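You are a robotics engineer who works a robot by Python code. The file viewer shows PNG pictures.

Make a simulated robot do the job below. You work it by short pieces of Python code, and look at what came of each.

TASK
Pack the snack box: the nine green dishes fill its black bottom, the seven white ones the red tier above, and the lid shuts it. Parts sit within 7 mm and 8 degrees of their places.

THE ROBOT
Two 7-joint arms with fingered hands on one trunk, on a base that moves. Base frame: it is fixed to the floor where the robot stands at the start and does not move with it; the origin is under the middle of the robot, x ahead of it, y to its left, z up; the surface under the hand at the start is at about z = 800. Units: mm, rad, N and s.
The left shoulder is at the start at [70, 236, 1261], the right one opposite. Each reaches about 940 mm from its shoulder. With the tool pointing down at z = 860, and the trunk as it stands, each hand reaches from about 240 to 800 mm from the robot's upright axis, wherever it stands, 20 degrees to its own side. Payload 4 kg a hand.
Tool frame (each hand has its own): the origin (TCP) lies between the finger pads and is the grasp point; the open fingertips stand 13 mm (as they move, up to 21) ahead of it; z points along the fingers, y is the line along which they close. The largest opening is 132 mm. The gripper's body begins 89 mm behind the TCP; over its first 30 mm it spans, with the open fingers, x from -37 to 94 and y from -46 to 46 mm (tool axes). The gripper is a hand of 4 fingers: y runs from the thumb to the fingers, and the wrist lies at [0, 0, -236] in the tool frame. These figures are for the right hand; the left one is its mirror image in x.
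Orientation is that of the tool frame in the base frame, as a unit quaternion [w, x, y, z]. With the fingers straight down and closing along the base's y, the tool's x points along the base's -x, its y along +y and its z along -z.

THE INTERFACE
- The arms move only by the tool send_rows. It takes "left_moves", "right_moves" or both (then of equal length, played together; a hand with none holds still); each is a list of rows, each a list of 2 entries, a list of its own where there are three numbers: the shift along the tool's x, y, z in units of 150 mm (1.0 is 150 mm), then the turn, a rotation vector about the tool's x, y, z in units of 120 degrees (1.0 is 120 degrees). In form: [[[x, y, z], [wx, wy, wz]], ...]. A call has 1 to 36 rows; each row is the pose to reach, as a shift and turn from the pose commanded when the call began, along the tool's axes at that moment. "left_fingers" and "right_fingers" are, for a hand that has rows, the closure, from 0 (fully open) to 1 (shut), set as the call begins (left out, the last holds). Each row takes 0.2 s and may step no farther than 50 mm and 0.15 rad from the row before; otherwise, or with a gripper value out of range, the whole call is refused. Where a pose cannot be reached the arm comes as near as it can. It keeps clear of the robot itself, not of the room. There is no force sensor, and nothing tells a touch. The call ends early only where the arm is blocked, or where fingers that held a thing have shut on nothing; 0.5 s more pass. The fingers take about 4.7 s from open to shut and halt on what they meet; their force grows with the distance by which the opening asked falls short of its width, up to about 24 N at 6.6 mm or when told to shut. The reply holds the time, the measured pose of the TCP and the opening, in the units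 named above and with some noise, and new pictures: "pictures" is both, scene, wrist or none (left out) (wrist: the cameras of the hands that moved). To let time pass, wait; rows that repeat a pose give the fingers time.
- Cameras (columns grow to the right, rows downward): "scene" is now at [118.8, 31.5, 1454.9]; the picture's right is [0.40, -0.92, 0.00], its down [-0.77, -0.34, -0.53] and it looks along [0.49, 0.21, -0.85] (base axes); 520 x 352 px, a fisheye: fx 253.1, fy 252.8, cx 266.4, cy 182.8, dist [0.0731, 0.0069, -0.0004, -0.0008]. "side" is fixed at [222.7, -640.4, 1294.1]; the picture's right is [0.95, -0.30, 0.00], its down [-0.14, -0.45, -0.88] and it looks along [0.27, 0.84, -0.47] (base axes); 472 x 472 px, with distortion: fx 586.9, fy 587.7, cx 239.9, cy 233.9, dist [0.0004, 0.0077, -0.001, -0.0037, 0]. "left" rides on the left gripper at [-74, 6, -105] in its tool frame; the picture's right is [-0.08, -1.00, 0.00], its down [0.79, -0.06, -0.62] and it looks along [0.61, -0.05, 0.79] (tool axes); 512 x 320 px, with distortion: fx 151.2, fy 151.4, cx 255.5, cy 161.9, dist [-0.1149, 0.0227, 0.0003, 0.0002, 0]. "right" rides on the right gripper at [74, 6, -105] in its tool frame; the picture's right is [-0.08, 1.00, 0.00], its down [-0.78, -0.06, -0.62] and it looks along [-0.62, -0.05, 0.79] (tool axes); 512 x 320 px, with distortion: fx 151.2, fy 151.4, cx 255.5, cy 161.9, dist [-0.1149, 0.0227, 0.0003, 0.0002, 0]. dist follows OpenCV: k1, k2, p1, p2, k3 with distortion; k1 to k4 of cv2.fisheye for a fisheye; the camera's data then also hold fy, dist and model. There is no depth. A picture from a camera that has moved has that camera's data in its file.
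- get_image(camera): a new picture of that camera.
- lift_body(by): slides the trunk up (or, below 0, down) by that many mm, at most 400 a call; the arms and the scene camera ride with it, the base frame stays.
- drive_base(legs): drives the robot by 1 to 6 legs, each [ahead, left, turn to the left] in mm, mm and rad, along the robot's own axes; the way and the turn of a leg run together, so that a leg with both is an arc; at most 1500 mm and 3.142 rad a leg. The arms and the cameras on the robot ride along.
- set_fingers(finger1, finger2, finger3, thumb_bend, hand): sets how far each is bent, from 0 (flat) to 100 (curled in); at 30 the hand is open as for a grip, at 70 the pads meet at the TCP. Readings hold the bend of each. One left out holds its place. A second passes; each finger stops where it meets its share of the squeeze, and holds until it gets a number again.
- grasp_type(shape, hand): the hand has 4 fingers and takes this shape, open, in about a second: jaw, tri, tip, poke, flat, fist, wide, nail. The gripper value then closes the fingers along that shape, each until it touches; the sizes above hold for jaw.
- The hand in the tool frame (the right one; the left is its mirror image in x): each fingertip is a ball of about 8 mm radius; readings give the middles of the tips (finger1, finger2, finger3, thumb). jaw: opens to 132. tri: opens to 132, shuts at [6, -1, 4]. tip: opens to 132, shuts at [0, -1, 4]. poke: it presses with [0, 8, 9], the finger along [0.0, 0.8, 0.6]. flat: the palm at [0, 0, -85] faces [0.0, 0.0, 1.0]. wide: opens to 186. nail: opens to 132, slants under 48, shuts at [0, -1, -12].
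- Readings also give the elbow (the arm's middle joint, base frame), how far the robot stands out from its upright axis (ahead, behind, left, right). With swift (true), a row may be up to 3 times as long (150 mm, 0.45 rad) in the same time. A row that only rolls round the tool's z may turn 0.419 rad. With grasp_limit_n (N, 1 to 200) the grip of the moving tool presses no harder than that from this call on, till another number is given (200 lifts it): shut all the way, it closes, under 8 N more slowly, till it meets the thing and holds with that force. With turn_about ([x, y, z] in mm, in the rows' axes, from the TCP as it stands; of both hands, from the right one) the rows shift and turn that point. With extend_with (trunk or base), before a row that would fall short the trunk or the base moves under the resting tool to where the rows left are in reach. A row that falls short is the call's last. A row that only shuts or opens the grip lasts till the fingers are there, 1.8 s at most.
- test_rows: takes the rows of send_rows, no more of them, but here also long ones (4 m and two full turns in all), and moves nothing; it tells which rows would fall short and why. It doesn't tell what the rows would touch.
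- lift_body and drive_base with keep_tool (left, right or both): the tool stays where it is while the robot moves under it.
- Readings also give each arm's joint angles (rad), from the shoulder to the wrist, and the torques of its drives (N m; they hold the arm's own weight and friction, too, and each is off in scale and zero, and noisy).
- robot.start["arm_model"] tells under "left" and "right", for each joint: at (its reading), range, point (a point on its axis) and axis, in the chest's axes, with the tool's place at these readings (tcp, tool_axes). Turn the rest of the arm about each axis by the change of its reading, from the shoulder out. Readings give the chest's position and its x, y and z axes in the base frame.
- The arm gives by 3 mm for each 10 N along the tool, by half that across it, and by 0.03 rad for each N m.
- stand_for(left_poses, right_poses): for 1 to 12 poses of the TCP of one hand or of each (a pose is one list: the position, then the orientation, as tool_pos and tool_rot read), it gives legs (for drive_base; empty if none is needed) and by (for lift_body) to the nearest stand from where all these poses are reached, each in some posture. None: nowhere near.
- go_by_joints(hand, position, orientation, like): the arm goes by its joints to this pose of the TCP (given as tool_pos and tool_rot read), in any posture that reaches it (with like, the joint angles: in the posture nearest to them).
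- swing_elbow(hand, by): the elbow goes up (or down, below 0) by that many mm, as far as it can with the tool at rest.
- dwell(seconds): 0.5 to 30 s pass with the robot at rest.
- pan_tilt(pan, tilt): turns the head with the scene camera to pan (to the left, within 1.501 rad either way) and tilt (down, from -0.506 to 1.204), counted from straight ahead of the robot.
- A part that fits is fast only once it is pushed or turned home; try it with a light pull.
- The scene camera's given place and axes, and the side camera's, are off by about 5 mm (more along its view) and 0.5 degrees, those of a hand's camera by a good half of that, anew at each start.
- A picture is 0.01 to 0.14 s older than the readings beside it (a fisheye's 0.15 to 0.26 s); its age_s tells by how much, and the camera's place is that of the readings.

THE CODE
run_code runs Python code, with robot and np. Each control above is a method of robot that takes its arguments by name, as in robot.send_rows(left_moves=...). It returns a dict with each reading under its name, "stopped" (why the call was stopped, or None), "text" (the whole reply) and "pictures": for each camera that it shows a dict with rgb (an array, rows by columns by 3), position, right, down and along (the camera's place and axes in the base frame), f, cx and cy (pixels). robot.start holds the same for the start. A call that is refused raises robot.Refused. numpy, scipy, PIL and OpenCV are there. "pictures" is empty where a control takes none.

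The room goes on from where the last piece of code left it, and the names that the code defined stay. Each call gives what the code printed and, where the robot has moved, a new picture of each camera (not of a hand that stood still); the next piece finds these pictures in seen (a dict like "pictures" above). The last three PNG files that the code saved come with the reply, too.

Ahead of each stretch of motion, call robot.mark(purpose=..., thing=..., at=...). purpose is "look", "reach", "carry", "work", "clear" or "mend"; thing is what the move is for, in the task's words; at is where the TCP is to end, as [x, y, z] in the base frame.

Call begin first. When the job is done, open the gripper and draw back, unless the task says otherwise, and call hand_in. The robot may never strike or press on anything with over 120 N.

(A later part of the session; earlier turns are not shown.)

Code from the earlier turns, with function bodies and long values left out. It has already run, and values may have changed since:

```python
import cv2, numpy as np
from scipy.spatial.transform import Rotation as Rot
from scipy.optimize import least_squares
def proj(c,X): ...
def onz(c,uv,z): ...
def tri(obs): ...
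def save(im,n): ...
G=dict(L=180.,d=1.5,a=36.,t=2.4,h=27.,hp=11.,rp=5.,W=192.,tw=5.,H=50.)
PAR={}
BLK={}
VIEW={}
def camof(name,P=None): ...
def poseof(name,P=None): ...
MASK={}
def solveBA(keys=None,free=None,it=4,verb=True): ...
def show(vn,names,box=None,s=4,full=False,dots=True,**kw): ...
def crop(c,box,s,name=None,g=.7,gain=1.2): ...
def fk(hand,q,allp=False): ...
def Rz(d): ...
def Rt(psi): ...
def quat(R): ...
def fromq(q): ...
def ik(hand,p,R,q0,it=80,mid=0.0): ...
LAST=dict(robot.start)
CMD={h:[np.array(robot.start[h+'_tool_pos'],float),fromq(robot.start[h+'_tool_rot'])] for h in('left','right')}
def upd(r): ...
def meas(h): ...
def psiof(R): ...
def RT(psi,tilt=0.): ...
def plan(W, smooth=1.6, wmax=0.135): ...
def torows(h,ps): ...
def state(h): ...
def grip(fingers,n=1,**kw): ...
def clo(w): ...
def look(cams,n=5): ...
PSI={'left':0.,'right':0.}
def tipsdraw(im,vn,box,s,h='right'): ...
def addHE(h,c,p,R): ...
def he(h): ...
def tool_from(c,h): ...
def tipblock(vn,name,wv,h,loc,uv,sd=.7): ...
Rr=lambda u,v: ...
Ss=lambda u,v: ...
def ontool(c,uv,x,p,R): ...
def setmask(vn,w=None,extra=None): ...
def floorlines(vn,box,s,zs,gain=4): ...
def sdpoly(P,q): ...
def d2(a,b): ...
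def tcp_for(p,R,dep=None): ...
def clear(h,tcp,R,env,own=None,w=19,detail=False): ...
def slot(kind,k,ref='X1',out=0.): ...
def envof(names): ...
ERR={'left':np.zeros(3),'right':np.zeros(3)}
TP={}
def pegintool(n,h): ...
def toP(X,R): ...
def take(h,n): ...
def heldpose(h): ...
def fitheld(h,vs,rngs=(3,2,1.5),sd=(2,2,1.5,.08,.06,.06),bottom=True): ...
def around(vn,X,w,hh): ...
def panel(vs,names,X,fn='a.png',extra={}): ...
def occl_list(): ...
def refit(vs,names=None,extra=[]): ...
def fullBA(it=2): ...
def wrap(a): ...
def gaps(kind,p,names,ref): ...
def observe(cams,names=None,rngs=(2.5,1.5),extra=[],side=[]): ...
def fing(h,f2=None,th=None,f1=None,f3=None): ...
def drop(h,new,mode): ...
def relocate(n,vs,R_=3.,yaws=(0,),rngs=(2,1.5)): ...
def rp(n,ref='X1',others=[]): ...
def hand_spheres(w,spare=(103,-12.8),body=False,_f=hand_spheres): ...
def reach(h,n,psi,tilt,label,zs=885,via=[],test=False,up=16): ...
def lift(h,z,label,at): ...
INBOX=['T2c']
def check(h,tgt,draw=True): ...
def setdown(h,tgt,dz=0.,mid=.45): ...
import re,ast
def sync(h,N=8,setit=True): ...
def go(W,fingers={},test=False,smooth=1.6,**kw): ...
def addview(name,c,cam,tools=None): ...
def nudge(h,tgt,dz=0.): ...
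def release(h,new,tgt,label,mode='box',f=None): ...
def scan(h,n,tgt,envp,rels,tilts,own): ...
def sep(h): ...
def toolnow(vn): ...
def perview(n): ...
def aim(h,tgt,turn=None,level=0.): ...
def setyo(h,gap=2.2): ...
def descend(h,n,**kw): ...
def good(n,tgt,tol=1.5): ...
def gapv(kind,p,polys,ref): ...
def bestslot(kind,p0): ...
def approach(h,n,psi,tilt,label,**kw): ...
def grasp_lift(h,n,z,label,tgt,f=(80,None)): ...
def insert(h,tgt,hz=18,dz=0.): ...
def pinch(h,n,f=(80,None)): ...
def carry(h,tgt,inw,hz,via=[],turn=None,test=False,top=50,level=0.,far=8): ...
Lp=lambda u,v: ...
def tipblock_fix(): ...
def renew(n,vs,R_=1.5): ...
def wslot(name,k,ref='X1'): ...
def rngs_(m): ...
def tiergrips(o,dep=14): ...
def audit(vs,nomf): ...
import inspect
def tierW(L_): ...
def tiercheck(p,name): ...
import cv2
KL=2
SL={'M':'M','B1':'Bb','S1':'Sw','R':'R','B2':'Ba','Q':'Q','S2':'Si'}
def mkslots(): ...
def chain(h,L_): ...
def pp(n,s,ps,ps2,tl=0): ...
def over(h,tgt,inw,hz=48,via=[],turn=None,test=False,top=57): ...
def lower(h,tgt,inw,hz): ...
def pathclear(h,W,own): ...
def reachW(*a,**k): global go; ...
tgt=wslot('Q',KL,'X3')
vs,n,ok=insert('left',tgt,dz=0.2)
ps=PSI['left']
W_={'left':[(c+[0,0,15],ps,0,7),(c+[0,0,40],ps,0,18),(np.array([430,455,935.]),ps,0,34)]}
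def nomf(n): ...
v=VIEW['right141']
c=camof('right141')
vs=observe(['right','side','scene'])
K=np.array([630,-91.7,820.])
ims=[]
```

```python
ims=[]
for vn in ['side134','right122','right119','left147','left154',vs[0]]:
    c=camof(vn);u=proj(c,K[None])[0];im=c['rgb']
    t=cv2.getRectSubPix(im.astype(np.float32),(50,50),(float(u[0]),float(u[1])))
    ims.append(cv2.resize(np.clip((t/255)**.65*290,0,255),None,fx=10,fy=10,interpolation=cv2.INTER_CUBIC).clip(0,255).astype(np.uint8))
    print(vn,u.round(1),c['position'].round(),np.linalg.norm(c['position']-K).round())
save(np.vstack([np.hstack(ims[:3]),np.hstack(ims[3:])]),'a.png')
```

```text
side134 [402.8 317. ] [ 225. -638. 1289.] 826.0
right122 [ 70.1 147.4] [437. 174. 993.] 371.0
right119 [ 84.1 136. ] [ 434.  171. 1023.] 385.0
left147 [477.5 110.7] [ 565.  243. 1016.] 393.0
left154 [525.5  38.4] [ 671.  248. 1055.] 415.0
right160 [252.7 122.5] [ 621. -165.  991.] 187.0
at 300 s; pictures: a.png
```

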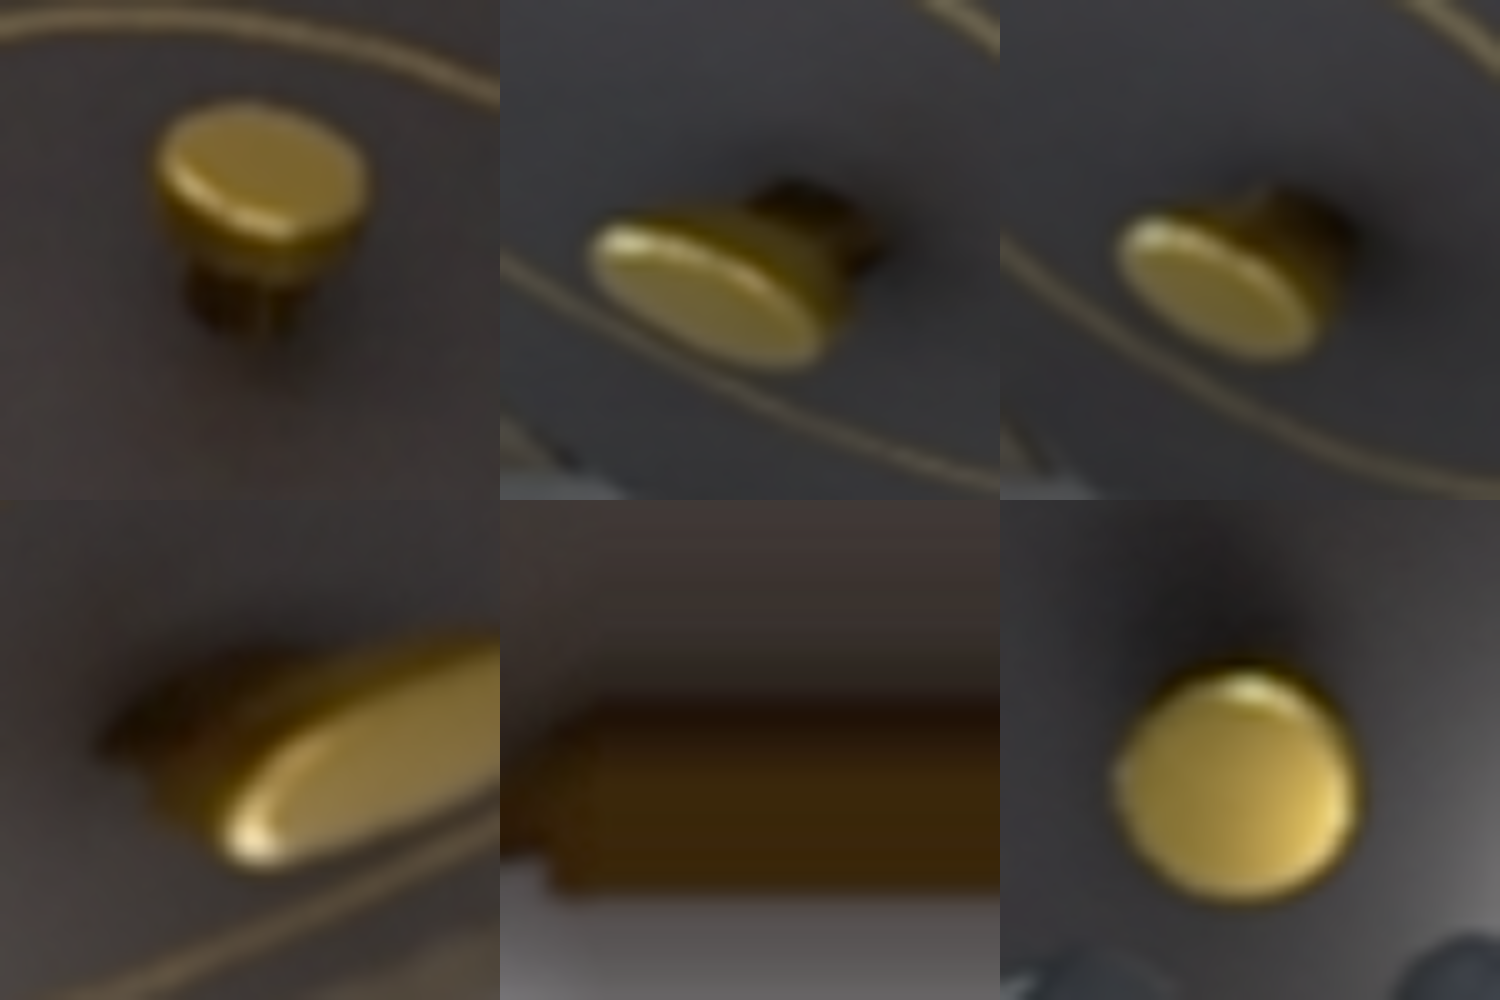

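```python
from scipy.ndimage import map_coordinates,gaussian_filter1d
LD=dict(W=192.,r=62.,t=3.,hk=24.,rk=14.3)
def lidR(p): return Rot.from_rotvec([p[4],p[5],0]).as_matrix()@Rot.from_euler('z',p[3]).as_matrix()
def lidpt(p,D,kind,a,c=None):
    if kind=='ring': X=np.c_[D['r']*np.cos(a),D['r']*np.sin(a),0*a]
    elif kind=='knob': X=np.c_[D['rk']*np.cos(a),D['rk']*np.sin(a),0*a+D['hk']]
    else:
        k,low=kind;n=np.array([np.cos(k*np.pi/2),np.sin(k*np.pi/2),0]);t=np.array([-n[1],n[0],0])
        X=(n[None]+a[:,None]*t)*D['W']/2-[0,0,D['t']*low]
    return X@lidR(p).T+p[:3]
def lidmeas(vn,p,D,rng=3.):
    c=camof(vn);im=c['rgb'].astype(float);gold=im[...,0]*.6+im[...,1]*.4-im[...,2];lum=np.log(im.mean(2)+8);out=[]
    mk=VIEW[vn].get('mask',MASK.get(vn) if 'MASK' in globals() else None)
    cl=lidR(p).T@(c['position']-p[:3])
    F=[('ring',np.arange(48)*np.pi/24)]+[((k,int(cl@[np.cos(k*np.pi/2),np.sin(k*np.pi/2),0]>D['W']/2)),np.linspace(-.92,.92,16)) for k in range(4)]
    az=np.arctan2(cl[1],cl[0]);F.append(('knob',az+np.pi+np.linspace(-1.5,1.5,9)))
    for kind,a in F:
        X=lidpt(p,D,kind,a);u=proj(c,X);T=proj(c,lidpt(p,D,kind,a+1e-3))-u;T/=np.linalg.norm(T,axis=1)[:,None];N=np.c_[T[:,1],-T[:,0]]
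        cen=p[:3]+lidR(p)@[0,0,D['hk'] if kind=='knob' else 0];o=proj(c,X+(X-cen)*.01)-u;N*=np.sign((o*N).sum(1))[:,None]
        dz=(X-c['position'])@c['along']/np.linalg.norm(X-c['position'],axis=1)
        s=np.arange(-rng-4,rng+4.01,.25)
        for i in range(len(a)):
            if dz[i]<.42 or not(6<u[i,0]<im.shape[1]-7 and 6<u[i,1]<im.shape[0]-7): continue
            q=u[i]+s[:,None]*N[i]
            if kind=='ring':
                g=map_coordinates(gold,[q[:,1],q[:,0]],order=1);g=gaussian_filter1d(g,3,mode='nearest');sc=g-max(g[0],g[-1]);th=4
            elif kind=='knob':
                g=map_coordinates(gold,[q[:,1],q[:,0]],order=1);sc=-gaussian_filter1d(g,2.5,order=1,mode='nearest')*4;th=5
            else:
                g=map_coordinates(im[...,0],[q[:,1],q[:,0]],order=1);sc=gaussian_filter1d(g,2.5,order=1,mode='nearest')*4;th=3
            j=np.argmax(np.where(np.abs(s)<=rng,sc,-1e9))
            if sc[j]<th or abs(s[j])>=rng-.1: continue
            d=s[j]+.25*.5*(sc[j-1]-sc[j+1])/(sc[j-1]-2*sc[j]+sc[j+1]-1e-9)
            out.append((kind,a[i],u[i]+d*N[i],N[i]))
    return out
def lidres(M,p,D):
    r=[]
    for vn,L_ in M.items():
        if not L_: continue
        X=np.concatenate([lidpt(p,D,k,np.array([a])) for k,a,_,_ in L_]);u=proj(camof(vn),X)
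        r.append(((u-np.array([l[2] for l in L_]))*np.array([l[3] for l in L_])).sum(1)/.25)
    return np.concatenate(r)
def lidfit(vs,p,D,sd,free=[],rngs=(5,3,2),p0=None):
    p=np.array(p,float);p0=p.copy() if p0 is None else p0;D=dict(D);d0=np.array([D[k] for k in free])
    for rng in rngs:
        M={v:lidmeas(v,p,D,rng) for v in vs}
        def f(x): return np.r_[lidres(M,x[:6],{**D,**dict(zip(free,x[6:]))}),(x[:6]-p0)/sd,(x[6:]-d0)/3]
        o=least_squares(f,np.r_[p,[D[k] for k in free]],loss='cauchy',f_scale=1.5,x_scale=np.r_[1,1,1,.01,.01,.01,np.ones(len(free))],max_nfev=25);p=o.x[:6];D.update(zip(free,o.x[6:]))
    S=np.sqrt(np.diag(np.linalg.pinv(o.jac.T@o.jac)))
    print('lid',p[:3].round(2),np.degrees(p[3:]).round(2),'sd',S[:3].round(2),np.degrees(S[3:6]).round(2),{k:round(float(D[k]),2) for k in free},{v:(len(M[v]),round(float(np.median(np.abs(lidres({v:M[v]},p,D))))*.25,2)) for v in vs if M[v]})
    return p,D,M
def lidshow(vn,p,D,M=None,box=None,s=3,more=[]):
    c=camof(vn);im=c['rgb'];x0,y0,x1,y1=box or (0,0,im.shape[1],im.shape[0])
    t=cv2.resize(np.clip((im[y0:y1,x0:x1]/255.)**.65*290,0,255),None,fx=s,fy=s,interpolation=cv2.INTER_CUBIC).clip(0,255).astype(np.uint8).copy()
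    f=lambda u:((u-[x0,y0]+.5)*s-.5)
    for kind,a in [('knob',np.linspace(0,6.3,40))]+[((k,0),np.linspace(-1,1,30)) for k in range(4)]:
        cv2.polylines(t,[(f(proj(c,lidpt(p,D,kind,a)))*8).round().astype(np.int32)],False,(0,255,255),1,cv2.LINE_AA,3)
    for q in more:
        for k in range(4): cv2.polylines(t,[(f(proj(c,lidpt(q,{**D,'W':G['W']},(k,0),np.linspace(-1,1,30))))*8).round().astype(np.int32)],False,(255,255,0),1,cv2.LINE_AA,3)
    if M and M[vn]:
        r=lidres({vn:M[vn]},p,D)
        for l,e in zip(M[vn],r): cv2.circle(t,tuple(f(l[2]).round().astype(int).tolist()),2,(0,0,255) if abs(e)<3 else (255,0,0),-1)
    return t
vl=['right160','side160','side134','scene160','right132','right133','right136','right122','right119','right109']
pl,LD,M=lidfit(vl,[631.5,-92,805.5,0,0,0],LD,np.array([3,3,3,.05,1e-4,1e-4]),['W','r','t','hk','rk'],rngs=(6,4,2.5,2))
save(lidshow('right160',pl,LD,M,box=(120,0,380,200),s=5),'a.png');save(lidshow('side134',pl,LD,M,box=(300,265,472,395),s=7),'b.png')
```

```text
lid [631.5  -89.32 809.49] [ 0.11 -0.    0.26] sd [0.04 0.05 0.06] [0.03 0.01 0.04] {'W': 191.68, 'r': 68.17, 't': 6.27, 'hk': 21.82, 'rk': 12.91} {'right160': (90, 0.64), 'side160': (87, 0.18), 'side134': (91, 0.19), 'scene160': (97, 0.29), 'right132': (40, 0.16), 'right133': (40, 0.14), 'right136': (48, 0.35), 'right122': (95, 0.13), 'right119': (100, 0.14), 'right109': (15, 0.23)}
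at 300 s; pictures: a.png, b.png
```

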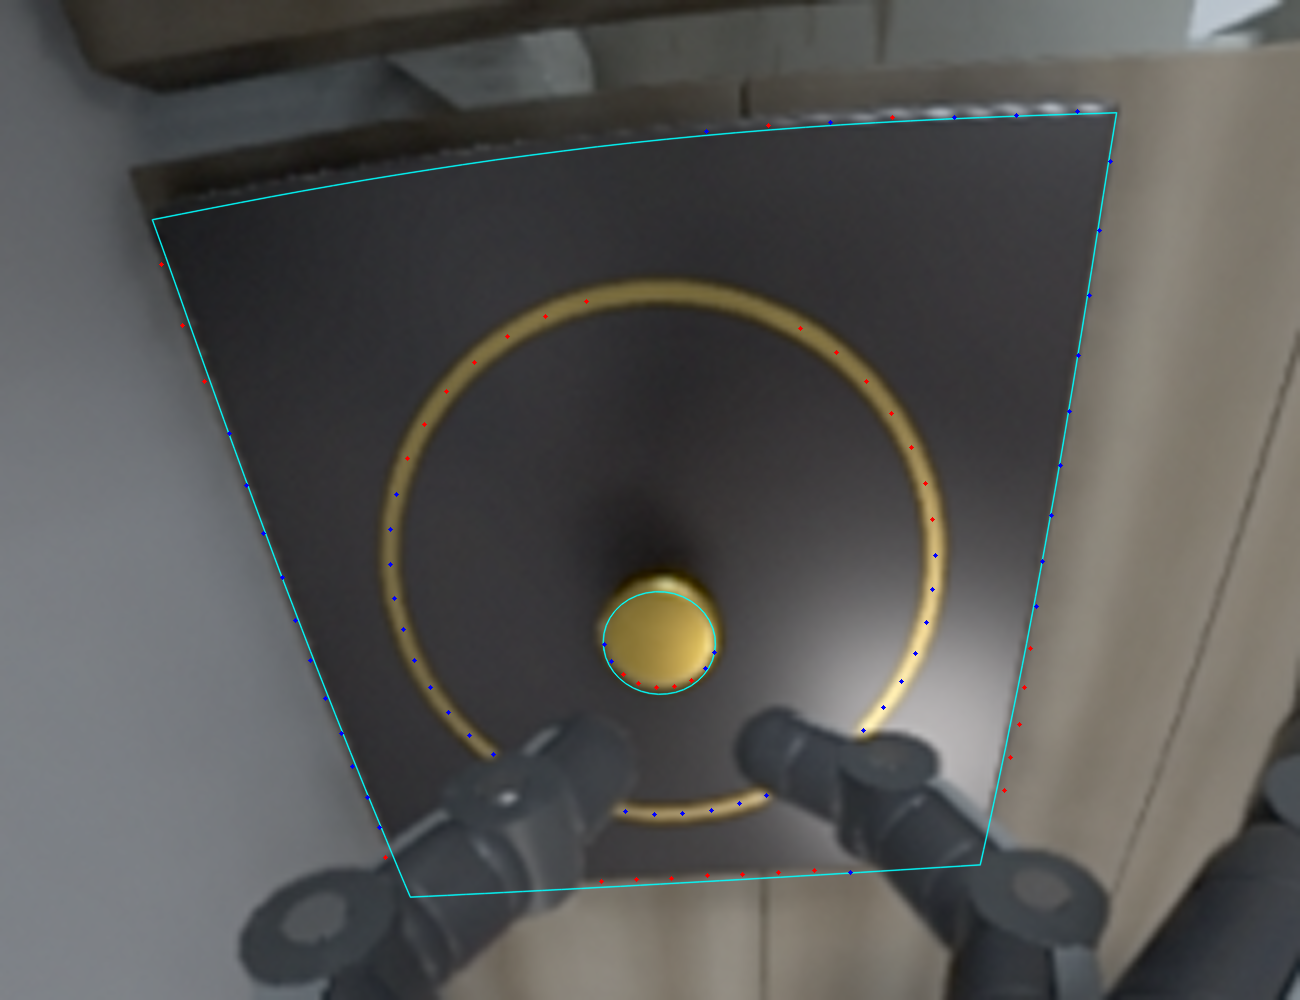

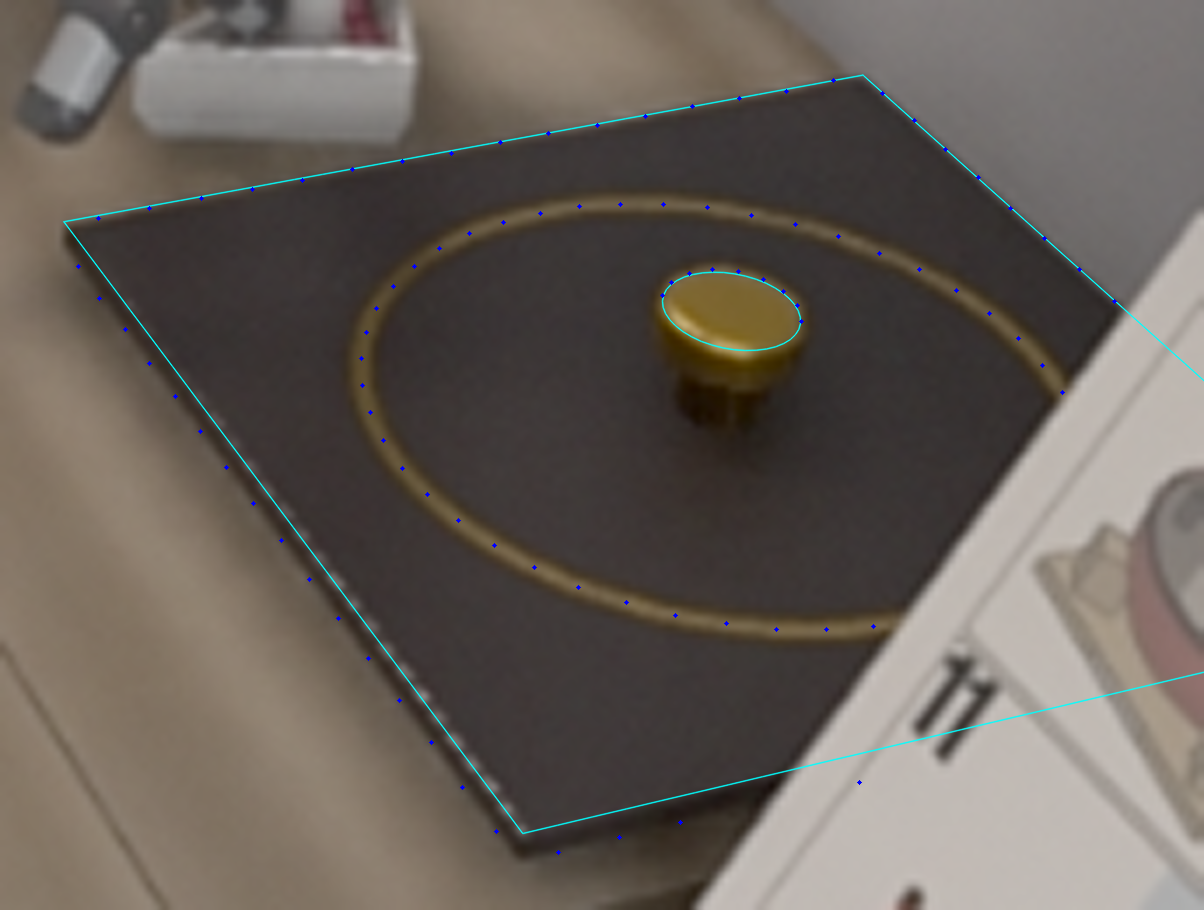

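```python
vl=['side160','side134','scene160','right132','right133','right122','right119']
pl,LD,M=lidfit(vl,np.r_[pl[:4],0,0],LD,np.array([3,3,3,.05,1e-6,1e-6]),['W','r','t','hk','rk'],rngs=(2.5,2))
def viewfix(vn,p,D,rngs=(4,2.5,2)):
    k='v:'+vn;PAR[k][:]=0
    for rng in rngs:
        M={vn:lidmeas(vn,p,D,rng)}
        def f(x):
            PAR[k][:]=x;return np.r_[lidres(M,p,D),x/np.r_[1,1,1,.003,.003,.003]]
        o=least_squares(f,PAR[k].copy(),loss='soft_l1',x_scale=np.r_[1,1,1,.01,.01,.01]);PAR[k][:]=o.x
    h=VIEW[vn]['cam'];q,R=toolnow(vn);e=(p[:3]+lidR(p)@[0,0,D['hk']]-q)@R
    print(vn,'tool',q.round(1),'err',ERR[h].round(1),'view',o.x[:3].round(2),np.degrees(o.x[3:]).round(2),'res',np.median(np.abs(o.fun)).round(2)*.25,'knob top in tool',e.round(1));return M
pl[4:]=0
M=viewfix('right160',pl,LD)
robot.mark(purpose='reach',thing='lid',at=[round(pl[0],1),round(pl[1],1),830.2])
fing('right',57.3,59.3)
t=np.r_[pl[:2],pl[2]+LD['hk']-1.2]-ERR['right']
go({'right':[(t+[0,0,30],90,0,12),(t+[0,0,8],90,0,10),(t,90,0,5)]},smooth=1.2,grasp_limit_n=200)
vs=observe(['right','side'],names=['X3']);M=viewfix(vs[0],pl,LD);print(LAST['right_fingertips'])
save(lidshow(vs[0],pl,LD,M,box=(120,0,400,220),s=4),'a.png');save(lidshow(vs[1],pl,LD,None,box=(300,235,472,395),s=6),'b.png')
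```

```text
lid [631.41 -89.05 809.7 ] [0.07 0.   0.  ] sd [0.04 0.04 0.04] [0.04 0.   0.  ] {'W': 190.73, 'r': 67.96, 't': 6.73, 'hk': 21.51, 'rk': 13.12} {'side160': (88, 0.16), 'side134': (92, 0.17), 'scene160': (97, 0.29), 'right132': (45, 0.21), 'right133': (40, 0.14), 'right122': (95, 0.1), 'right119': (98, 0.12)}
right160 tool [629.1 -87.8 883.5] err [ 1.1  0.2 -1.5] view [-1.26  0.28  2.79] [-0.09  0.14  0.19] res 0.105 knob top in tool [ 1.3 -2.6 52.3]
fingers [0.0, 57.0, 1.0, 59.0] [[22.9, 103.8, -13.3], [0.3, 29.1, 5.3], [-22.8, 103.5, -13.0], [0.1, -27.9, 3.9]] pos [627.9, -87.8, 884.3] None
right t 302.4 pos [631.1 -88.1 830.9] err [ 0.8  1.2 -0.6] rot err [-0.08  0.08  0.  ] grip 120.0 q [ 1.54  0.91 -2.16  1.44 -0.96  0.05 -1.01] stopped None
right161 tool [631.3 -89.2 830.6] err [ 1.   0.1 -0.9] [ 0.05  0.03 -0.11] view [ 0.12 -0.08 -0.1 ] [-0.09  0.05  0.01]
right161 tool [631.1 -89.2 830.7] err [ 0.8  0.1 -0.8] view [ 0.42  0.44 -0.21] [ 0.1  -0.   -0.07] res 0.305 knob top in tool [-0.1 -0.3 -0.5]
[[22.9, 103.8, -13.3], [0.1, 29.6, 5.1], [-23.4, 103.9, -13.1], [0.1, -27.9, 3.9]]
at 302 s; pictures: scene, right, side, a.png, b.png
```

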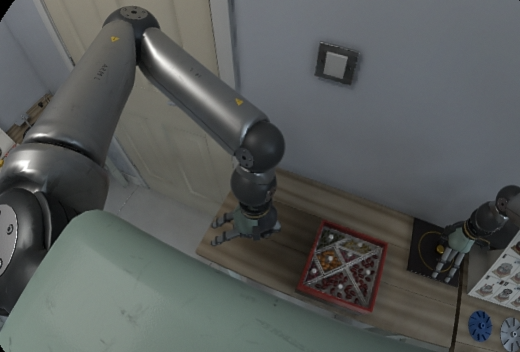

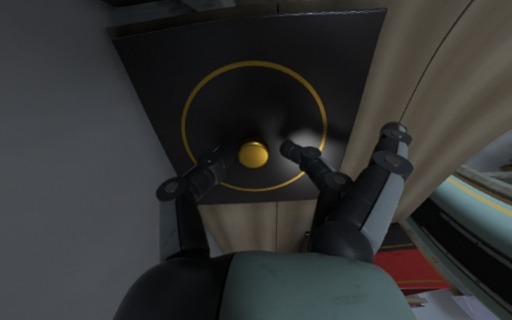

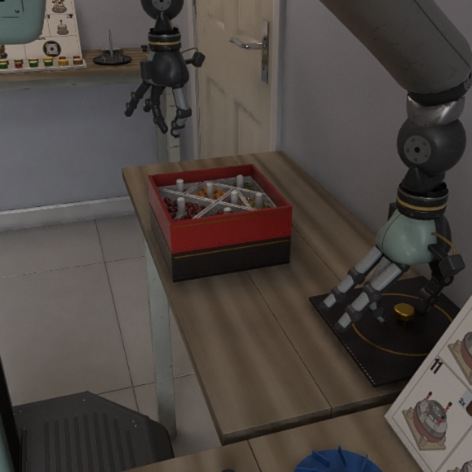

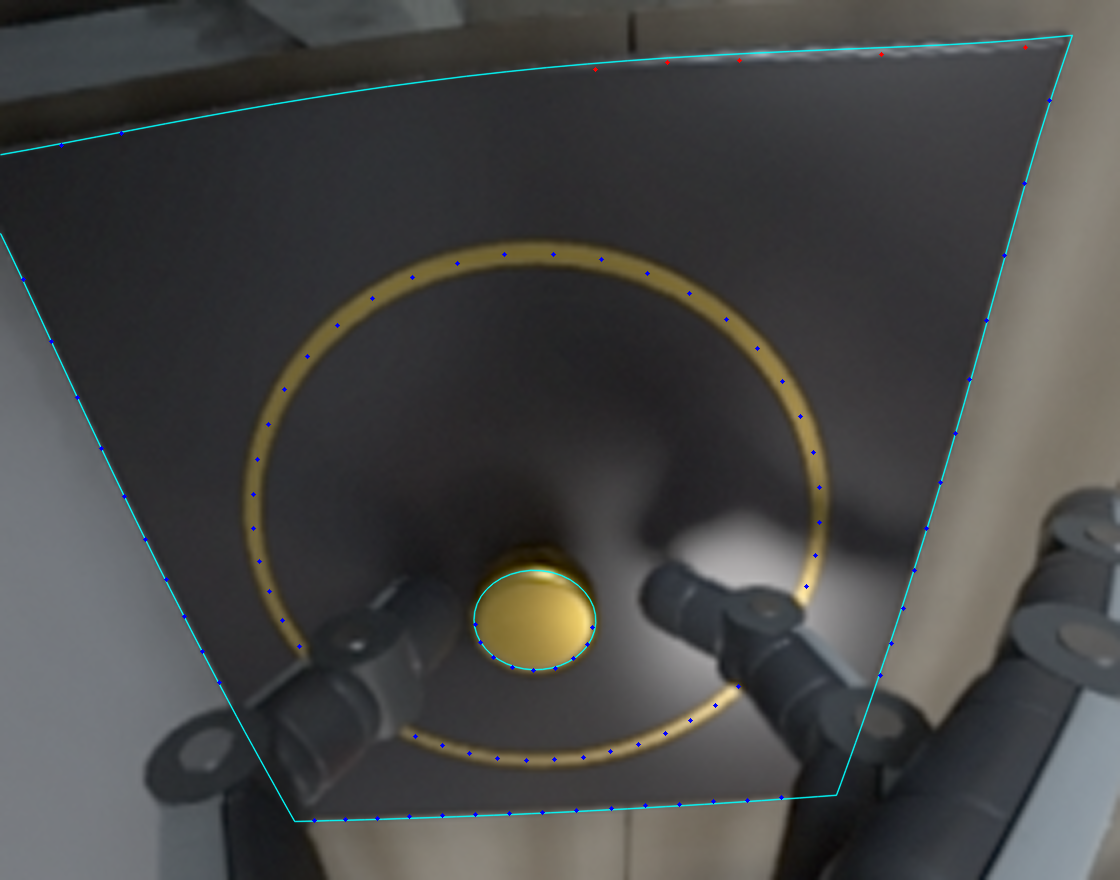

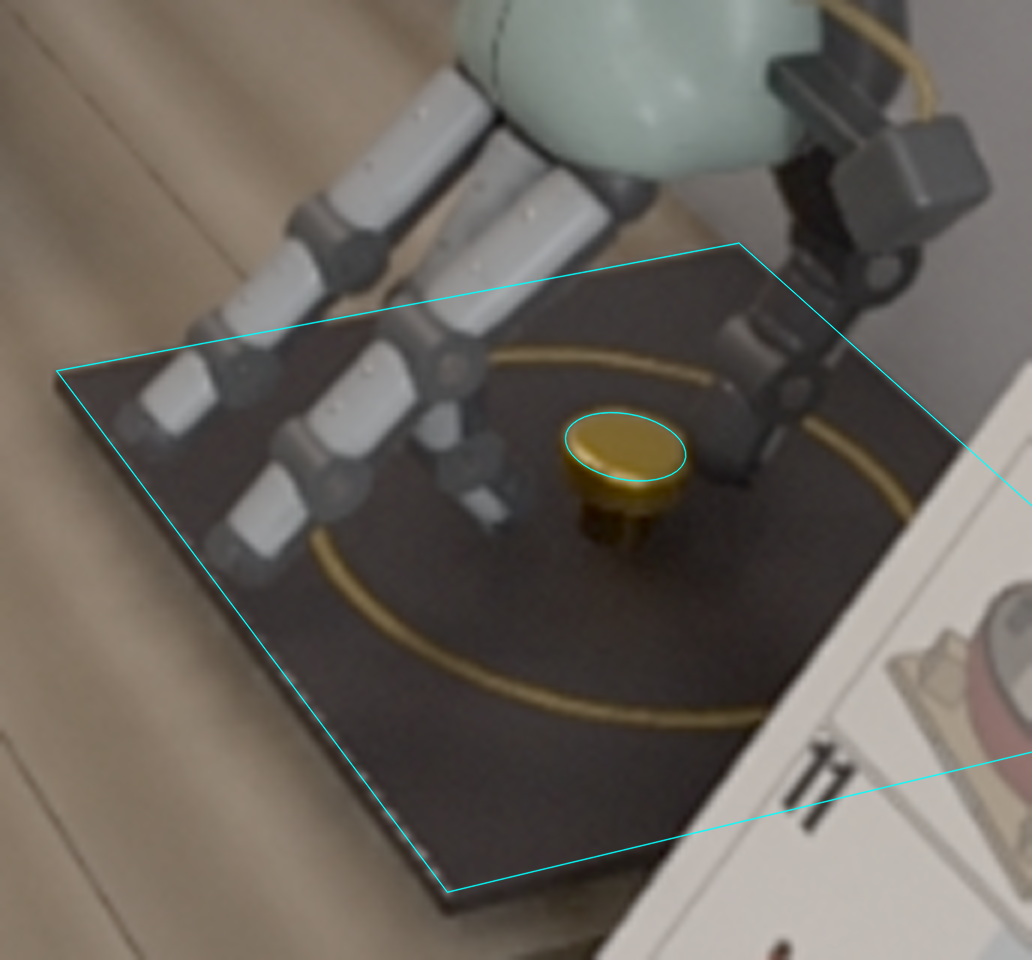

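```python
fing('right',80,62.9);print(sep('right'))
if sep('right')>44.5: fing('right',80);print(sep('right'))
def lidnow(p,cams=('right','side','scene','left'),rngs=(5,3,2)):
    vs=observe(list(cams),names=['X3'])
    p,_,M=lidfit(vs,p,LD,np.array([3,3,3,.05,.05,.05]),rngs=rngs)
    q,R=TP['right'];print(' lid in tool',((p[:3]-q)@R).round(1),LAST['right_fingertips'][1::2],LAST['right_joint torques']);return p,vs,M
p1,vs,M=lidnow(pl,('right','side'))
if 39<sep('right')<45.5:
    robot.mark(purpose='carry',thing='lid',at=[455.0,215.5,928.6])
    c=CMD['right'][0];go({'right':[(c+[-0.5,0,8],90,0,5),(c+[-6,3,38],90,0,11)]})
    p2,vs,M=lidnow(p1+[-6,3,37,0,0,0],('right','side'))
    save(lidshow(vs[0],p2,LD,M,box=(100,0,420,220),s=4),'a.png');save(lidshow(vs[1],p2,LD,M,box=(290,205,472,385),s=6),'b.png')
```

```text
fingers [0.0, 66.0, 0.0, 62.0] [[22.9, 103.8, -13.3], [0.4, 15.7, 1.2], [-23.4, 103.9, -13.1], [0.4, -23.7, 4.2]] pos [631.3, -88.2, 830.8] None
39.4
right162 tool [631.8 -89.1 830.9] err [ 1.5  0.2 -0.7] [ 0.03 -0.08 -0.18] view [-0.11  0.4  -0.24] [-0.08  0.01  0.02]
lid [633.7 -89.  809.8] [ 0.16  0.1  -0.1 ] sd [0.05 0.06 0.06] [0.07 0.05 0.06] {} {'right162': (92, 0.22), 'side162': (71, 0.13)}
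 lid in tool [-0.1 -1.9 21.1] [[0.4, 15.7, 1.2], [0.4, -23.7, 4.2]] [17.5, -1.09, 6.55, -1.0, 0.08, 0.19, 0.13]
right t 305.4 pos [626.3 -87.1 869. ] err [ 2.  -0.8 -0.5] rot err [-0.08  0.08  0.  ] grip 115.1 q [ 1.64  0.95 -2.17  1.54 -1.03  0.05 -0.98] stopped None
right163 tool [625.5 -86.7 868.8] err [ 1.2 -0.4 -0.7] [-0.06  0.02 -0.32] view [-0.63  0.85  0.16] [-0.03 -0.06  0.07]
lid [626.67 -86.8  847.4 ] [ 0.19 -0.11  0.66] sd [0.05 0.05 0.06] [0.05 0.06 0.05] {} {'right163': (99, 0.28), 'side163': (79, 0.15)}
 lid in tool [ 0.1 -1.2 21.4] [[-0.6, 17.5, 1.9], [-0.7, -22.7, 3.8]] [18.15, -2.02, 7.36, -0.66, -0.23, 0.08, 0.18]
at 305 s; pictures: scene, right, side, a.png, b.png
```

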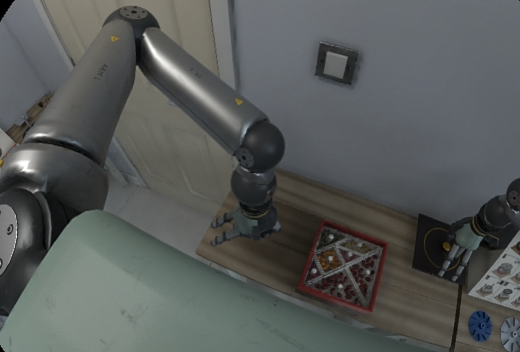

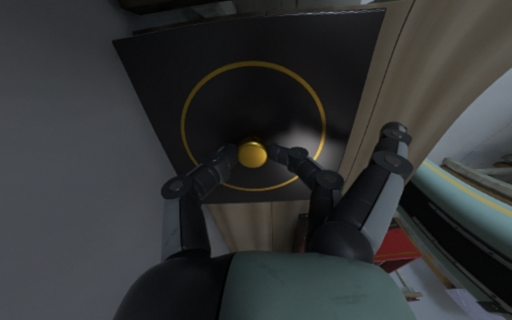

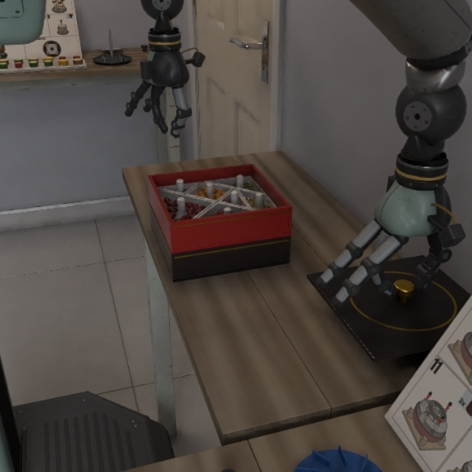

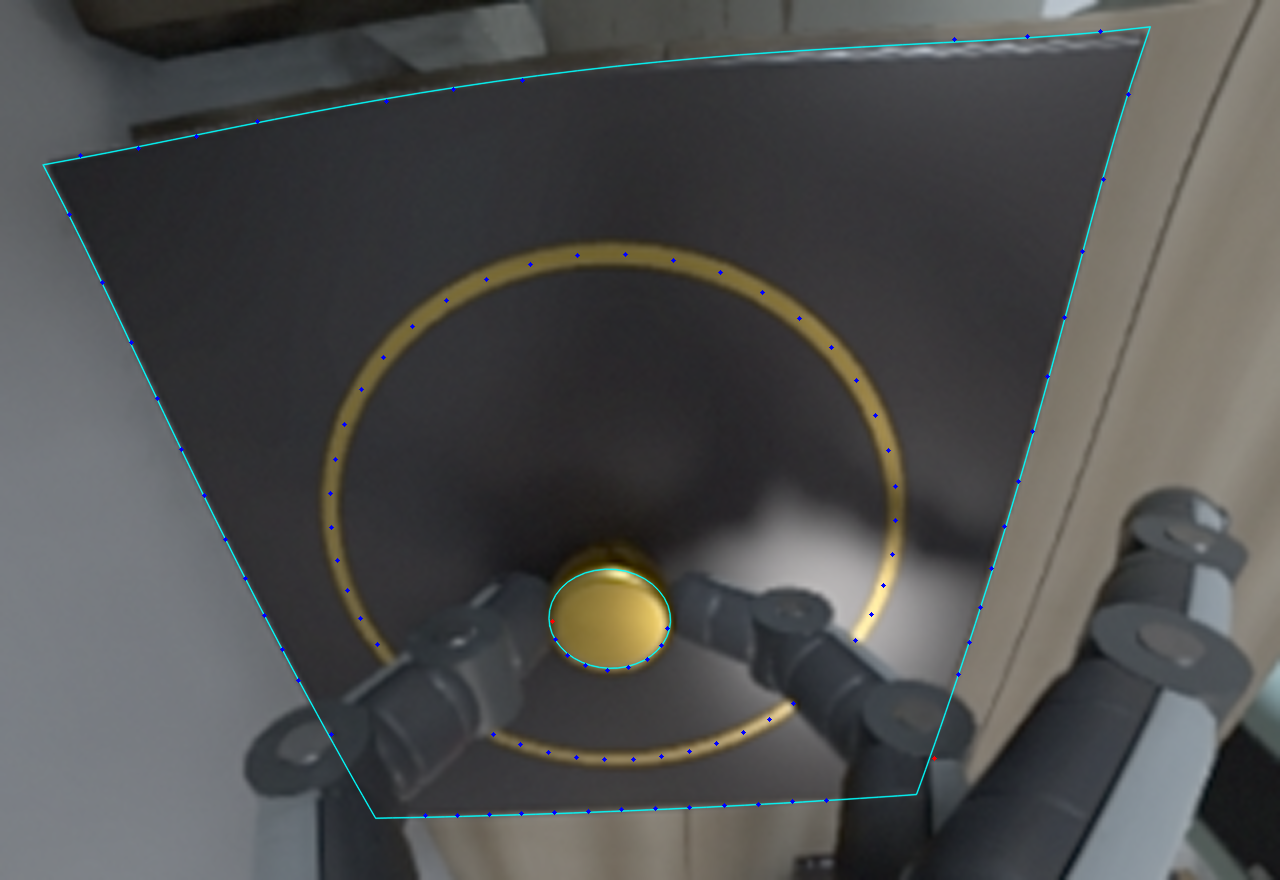

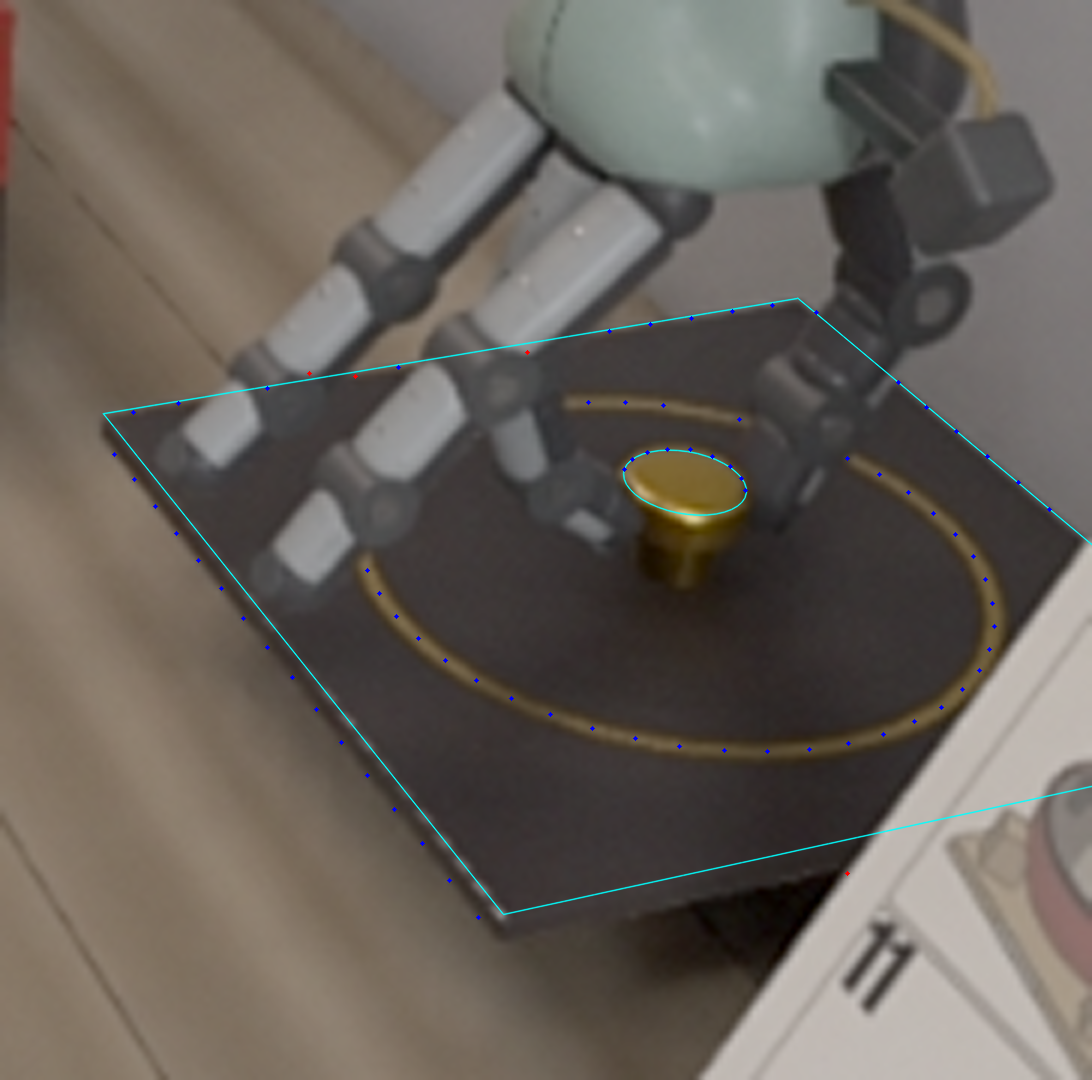

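```python
X3=poseof('X3');tl_=np.r_[X3[:2],X3[2]+7.0,X3[3],0,0]
def lidaim(p,dz,k=1.):
    d=np.degrees(tl_[3]-p[3]);return CMD['right'][0]+np.r_[k*(tl_[:2]-(p[:2]+(lidR(p)@[0,0,-8])[:2])),tl_[2]+dz-p[2]],PSI['right']+k*d
t,ps=lidaim(p2,8);t+=ERR['right']-[0.5,-1.2,0];print(t,ps)
go({'right':[(np.array([600,-35,952.]),ps,0,18),(t+[3,-5,15],ps,0,22),(t,ps,0,6)]})
p=tl_.copy();p[2]+=8;p[4:]=p2[4:]
p3,vs,M=lidnow(p);print('off',(p3-tl_)[:3].round(2),np.degrees(p3-tl_)[3:].round(2))
def lidpics(p,vs,M):
    save(lidshow(vs[3],p,LD,M,box=(290,80,500,250),s=5,more=[poseof('X3')]),'a.png');save(lidshow(vs[1],p,LD,M,box=(135,135,310,290),s=6,more=[poseof('X3')]),'b.png')
lidpics(p3,vs,M)
```

```text
[453.42711675 216.85033637 937.36753899] 89.77693471952202
right t 311.0 pos [453.7 216.5 936.6] err [ 0.3 -0.4 -0.8] rot err [-0.16  0.16  0.22] grip 115.1 q [ 1.65  0.47 -1.97  2.27 -1.25 -0.17  0.19] stopped None
right164 tool [455.3 215.6 937.1] err [ 1.9 -1.2 -0.2] [-0.2   0.12 -0.06] view [0. 0. 0.] [0. 0. 0.]
left164 tool [429.1 453.3 936.9] err [-0.9 -1.7  1.9] [-0.07 -0.2  -0.32] view [ 1.21  1.49 -0.72] [0.09 0.05 0.2 ]
lid [456.29 215.42 915.66] [ 0.06 -0.17  0.7 ] sd [0.06 0.04 0.07] [0.03 0.05 0.07] {} {'right164': (97, 0.24), 'side164': (84, 0.3), 'scene164': (74, 1.32), 'left164': (46, 0.64)}
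 lid in tool [ 0.1 -1.1 21.5] [[-0.6, 17.5, 1.9], [-0.7, -22.7, 3.8]] [16.05, -0.51, 7.0, 0.82, 0.06, 0.13, 0.11]
off [ 1.26 -0.12  7.68] [ 0.09 -0.17  0.7 ]
at 311 s; pictures: scene, right, side, a.png, b.png
```

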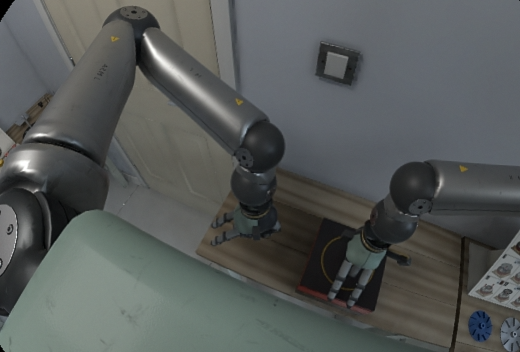

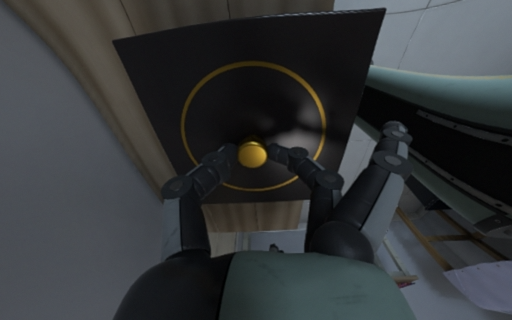

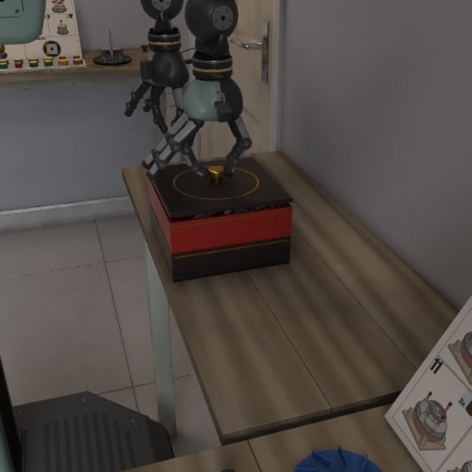

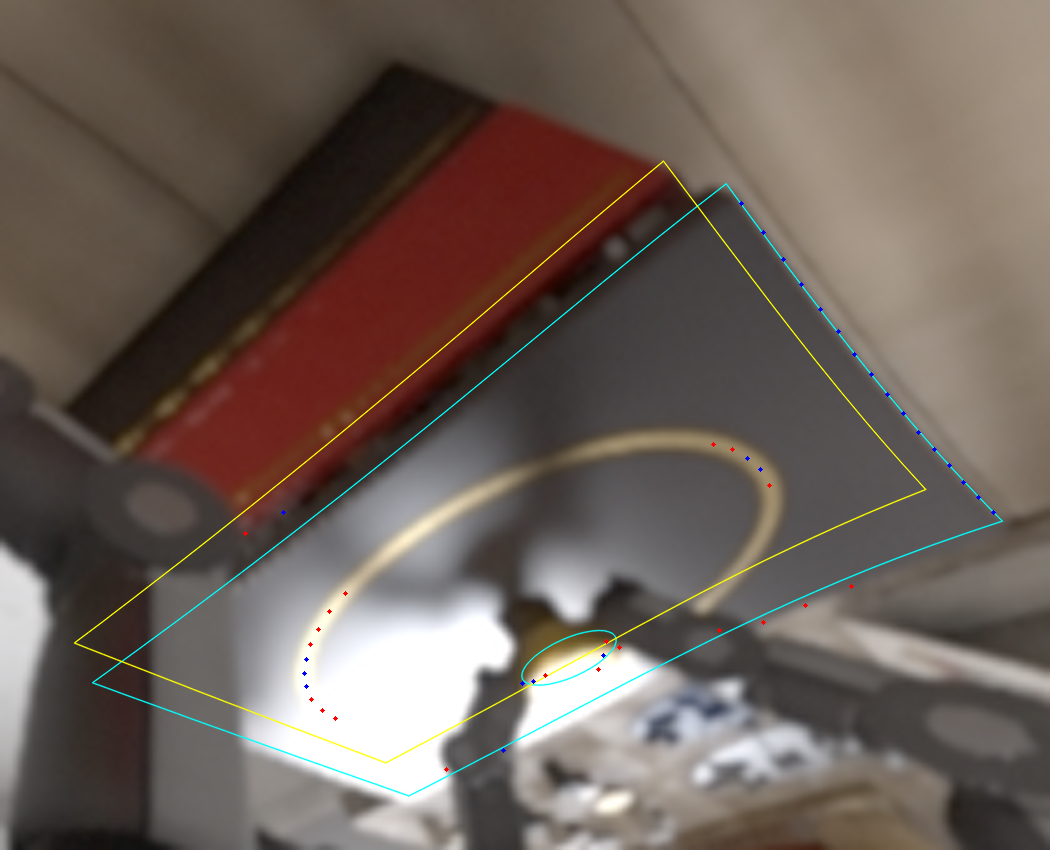

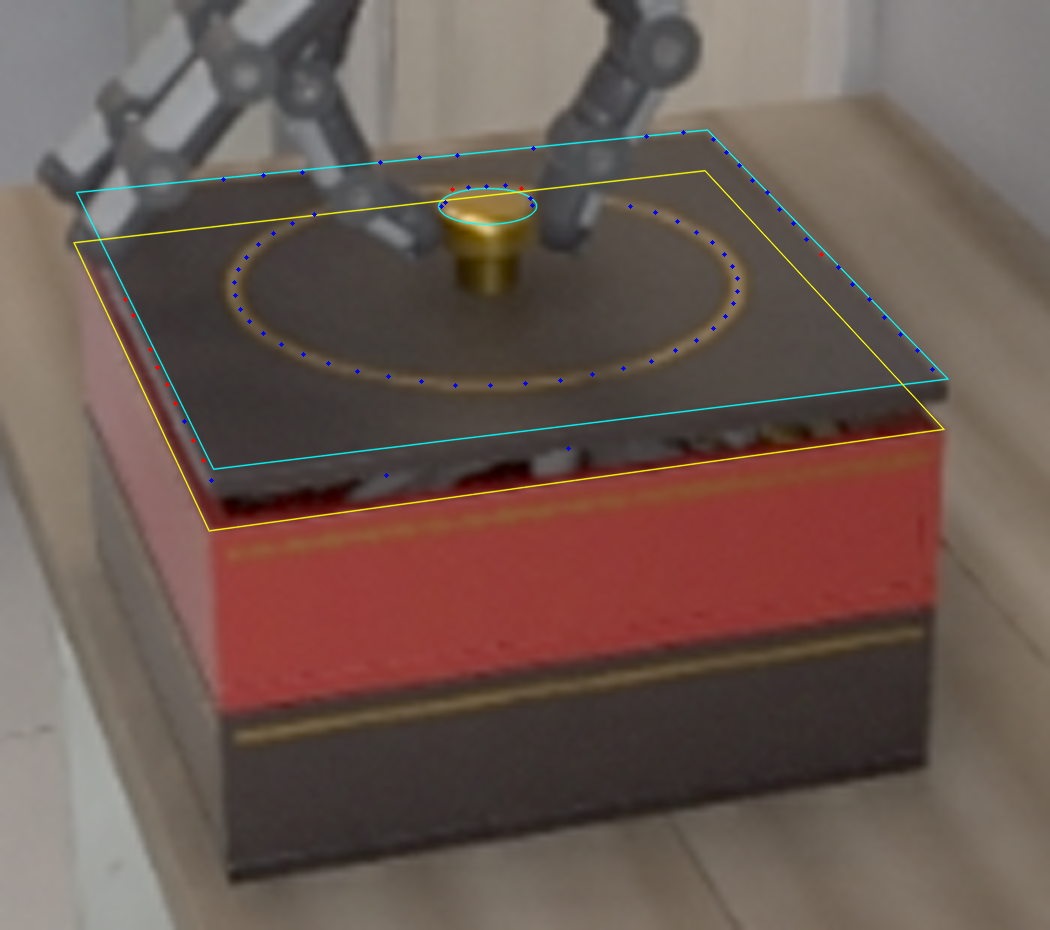

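```python
for k in [k for k in BLK if k[1]=='X3' and int(re.sub(r'\D','',k[0]))>=161]: BLK.pop(k)
solveBA([k for k in BLK if k[1]=='X3'],['o:X3'],it=2,verb=False);X3=poseof('X3');tl_=np.r_[X3[:2],X3[2]+7.0,X3[3],0,0];print(tl_)
def static3d(c,uv):
    X=np.array([np.ravel(onz(c,u,PAR['Z'][0])) for u in uv]);o=c['position'];d=X-o
    lo=np.r_[X3[:2]-96.03,799];hi=np.r_[X3[:2]+96.03,X3[2]]
    def hit(lo,hi):
        t1=(lo-o)/d;t2=(hi-o)/d;tn=np.minimum(t1,t2).max(1);tf=np.maximum(t1,t2).min(1);return (tn<tf)&(tn>0),tn
    h,tn=hit(lo,hi);X[h]=o+d[h]*tn[h,None]
    h2,_=hit(np.r_[lo[:2]-2,X3[2]-4],np.r_[hi[:2]+4,X3[2]+22])
    ok=~h2&(X[:,0]>343)&(X[:,0]<735)&(X[:,1]>20)&(X[:,1]<620)
    return X,ok
def register(vn,ref):
    a=camof(ref);b=camof(vn)
    def prep(im):
        g=np.log(im.astype(np.float32)[...,0]*.6+im.astype(np.float32)[...,1]*.4+6);g=cv2.GaussianBlur(g,(0,0),.8)-cv2.GaussianBlur(g,(0,0),3);return np.clip(128+g*330,0,255).astype(np.uint8)
    A,B=prep(a['rgb']),prep(b['rgb']);gx=cv2.Sobel(A,cv2.CV_32F,1,0)/8;gy=cv2.Sobel(A,cv2.CV_32F,0,1)/8;m=np.hypot(gx,gy)
    ys,xs=np.nonzero(m>5);i=np.random.default_rng(0).permutation(len(xs))[:9000];uv=np.c_[xs[i],ys[i]].astype(float)
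    X,ok=static3d(a,uv);ok&=np.linalg.norm(proj(a,X)-uv,axis=1)<.1;X=X[ok];uv=uv[ok].astype(int);va=A[uv[:,1],uv[:,0]].astype(float);Bf=B.astype(float);k='v:'+vn
    def f(x):
        PAR[k][:]=x;u=proj(camof(vn),X);return np.r_[(map_coordinates(Bf,[u[:,1],u[:,0]],order=1)-va)/4,x/np.r_[1,1,1,.003,.003,.003]*.7]
    o=least_squares(f,PAR['v:'+ref].copy(),loss='cauchy',x_scale=np.r_[1,1,1,.005,.005,.005],diff_step=None,jac='3-point');PAR[k][:]=o.x
    print(vn,len(X),'res',np.median(np.abs(o.fun)).round(2),'moved',(camof(vn)['position']-a['position']).round(2))
def lidnow2(p):
    vs=look(['right','side','scene','left'])
    register(vs[2],'scene159');register(vs[3],'left159');toolnow(vs[0])
    pa,_,M=lidfit(vs[:2],p,LD,np.array([3,3,3,.05,.05,.05]),rngs=(4,2))
    pb,_,M2=lidfit(vs[1:],pa,LD,np.array([3,3,3,.003,.003,.003]),rngs=(2.5,1.5));M.update(M2)
    q,R=TP['right'];print(' lid in tool',((pa[:3]-q)@R).round(1),LAST['right_fingertips'][1::2],LAST['right_joint torques'])
    print('off',(pb-tl_)[:3].round(2),np.degrees(pb-tl_)[3:].round(2));return pb,vs,M
p3,vs,M=lidnow2(p3);lidpics(p3,vs,M)
save(lidshow(vs[2],p3,LD,M,box=(280,200,420,325),s=7,more=[X3]),'c.png')
```

```text
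[455.03693584 215.53796016 907.97507915  -0.0005362    0.           0.        ]
scene165 1531 res 0.82 moved [ 2.66 -7.39  0.2 ]
left165 1227 res 0.67 moved [ 0.59  1.09 -0.5 ]
lid [456.34 215.47 915.64] [ 0.09 -0.21  0.73] sd [0.08 0.05 0.07] [0.05 0.05 0.08] {} {'right165': (99, 0.27), 'side165': (85, 0.33)}
lid [456.4  214.68 915.86] [ 0.25 -0.2   0.56] sd [0.08 0.1  0.08] [0.08 0.06 0.08] {} {'side165': (89, 0.38), 'scene165': (80, 0.27), 'left165': (61, 0.27)}
 lid in tool [ 0.1 -1.1 21.5] [[-0.6, 17.5, 1.9], [-0.7, -22.7, 3.8]] [16.05, -0.51, 7.0, 0.82, 0.06, 0.13, 0.11]
off [ 1.36 -0.86  7.88] [ 0.28 -0.2   0.56]
at 311 s; pictures: a.png, b.png, c.png
```

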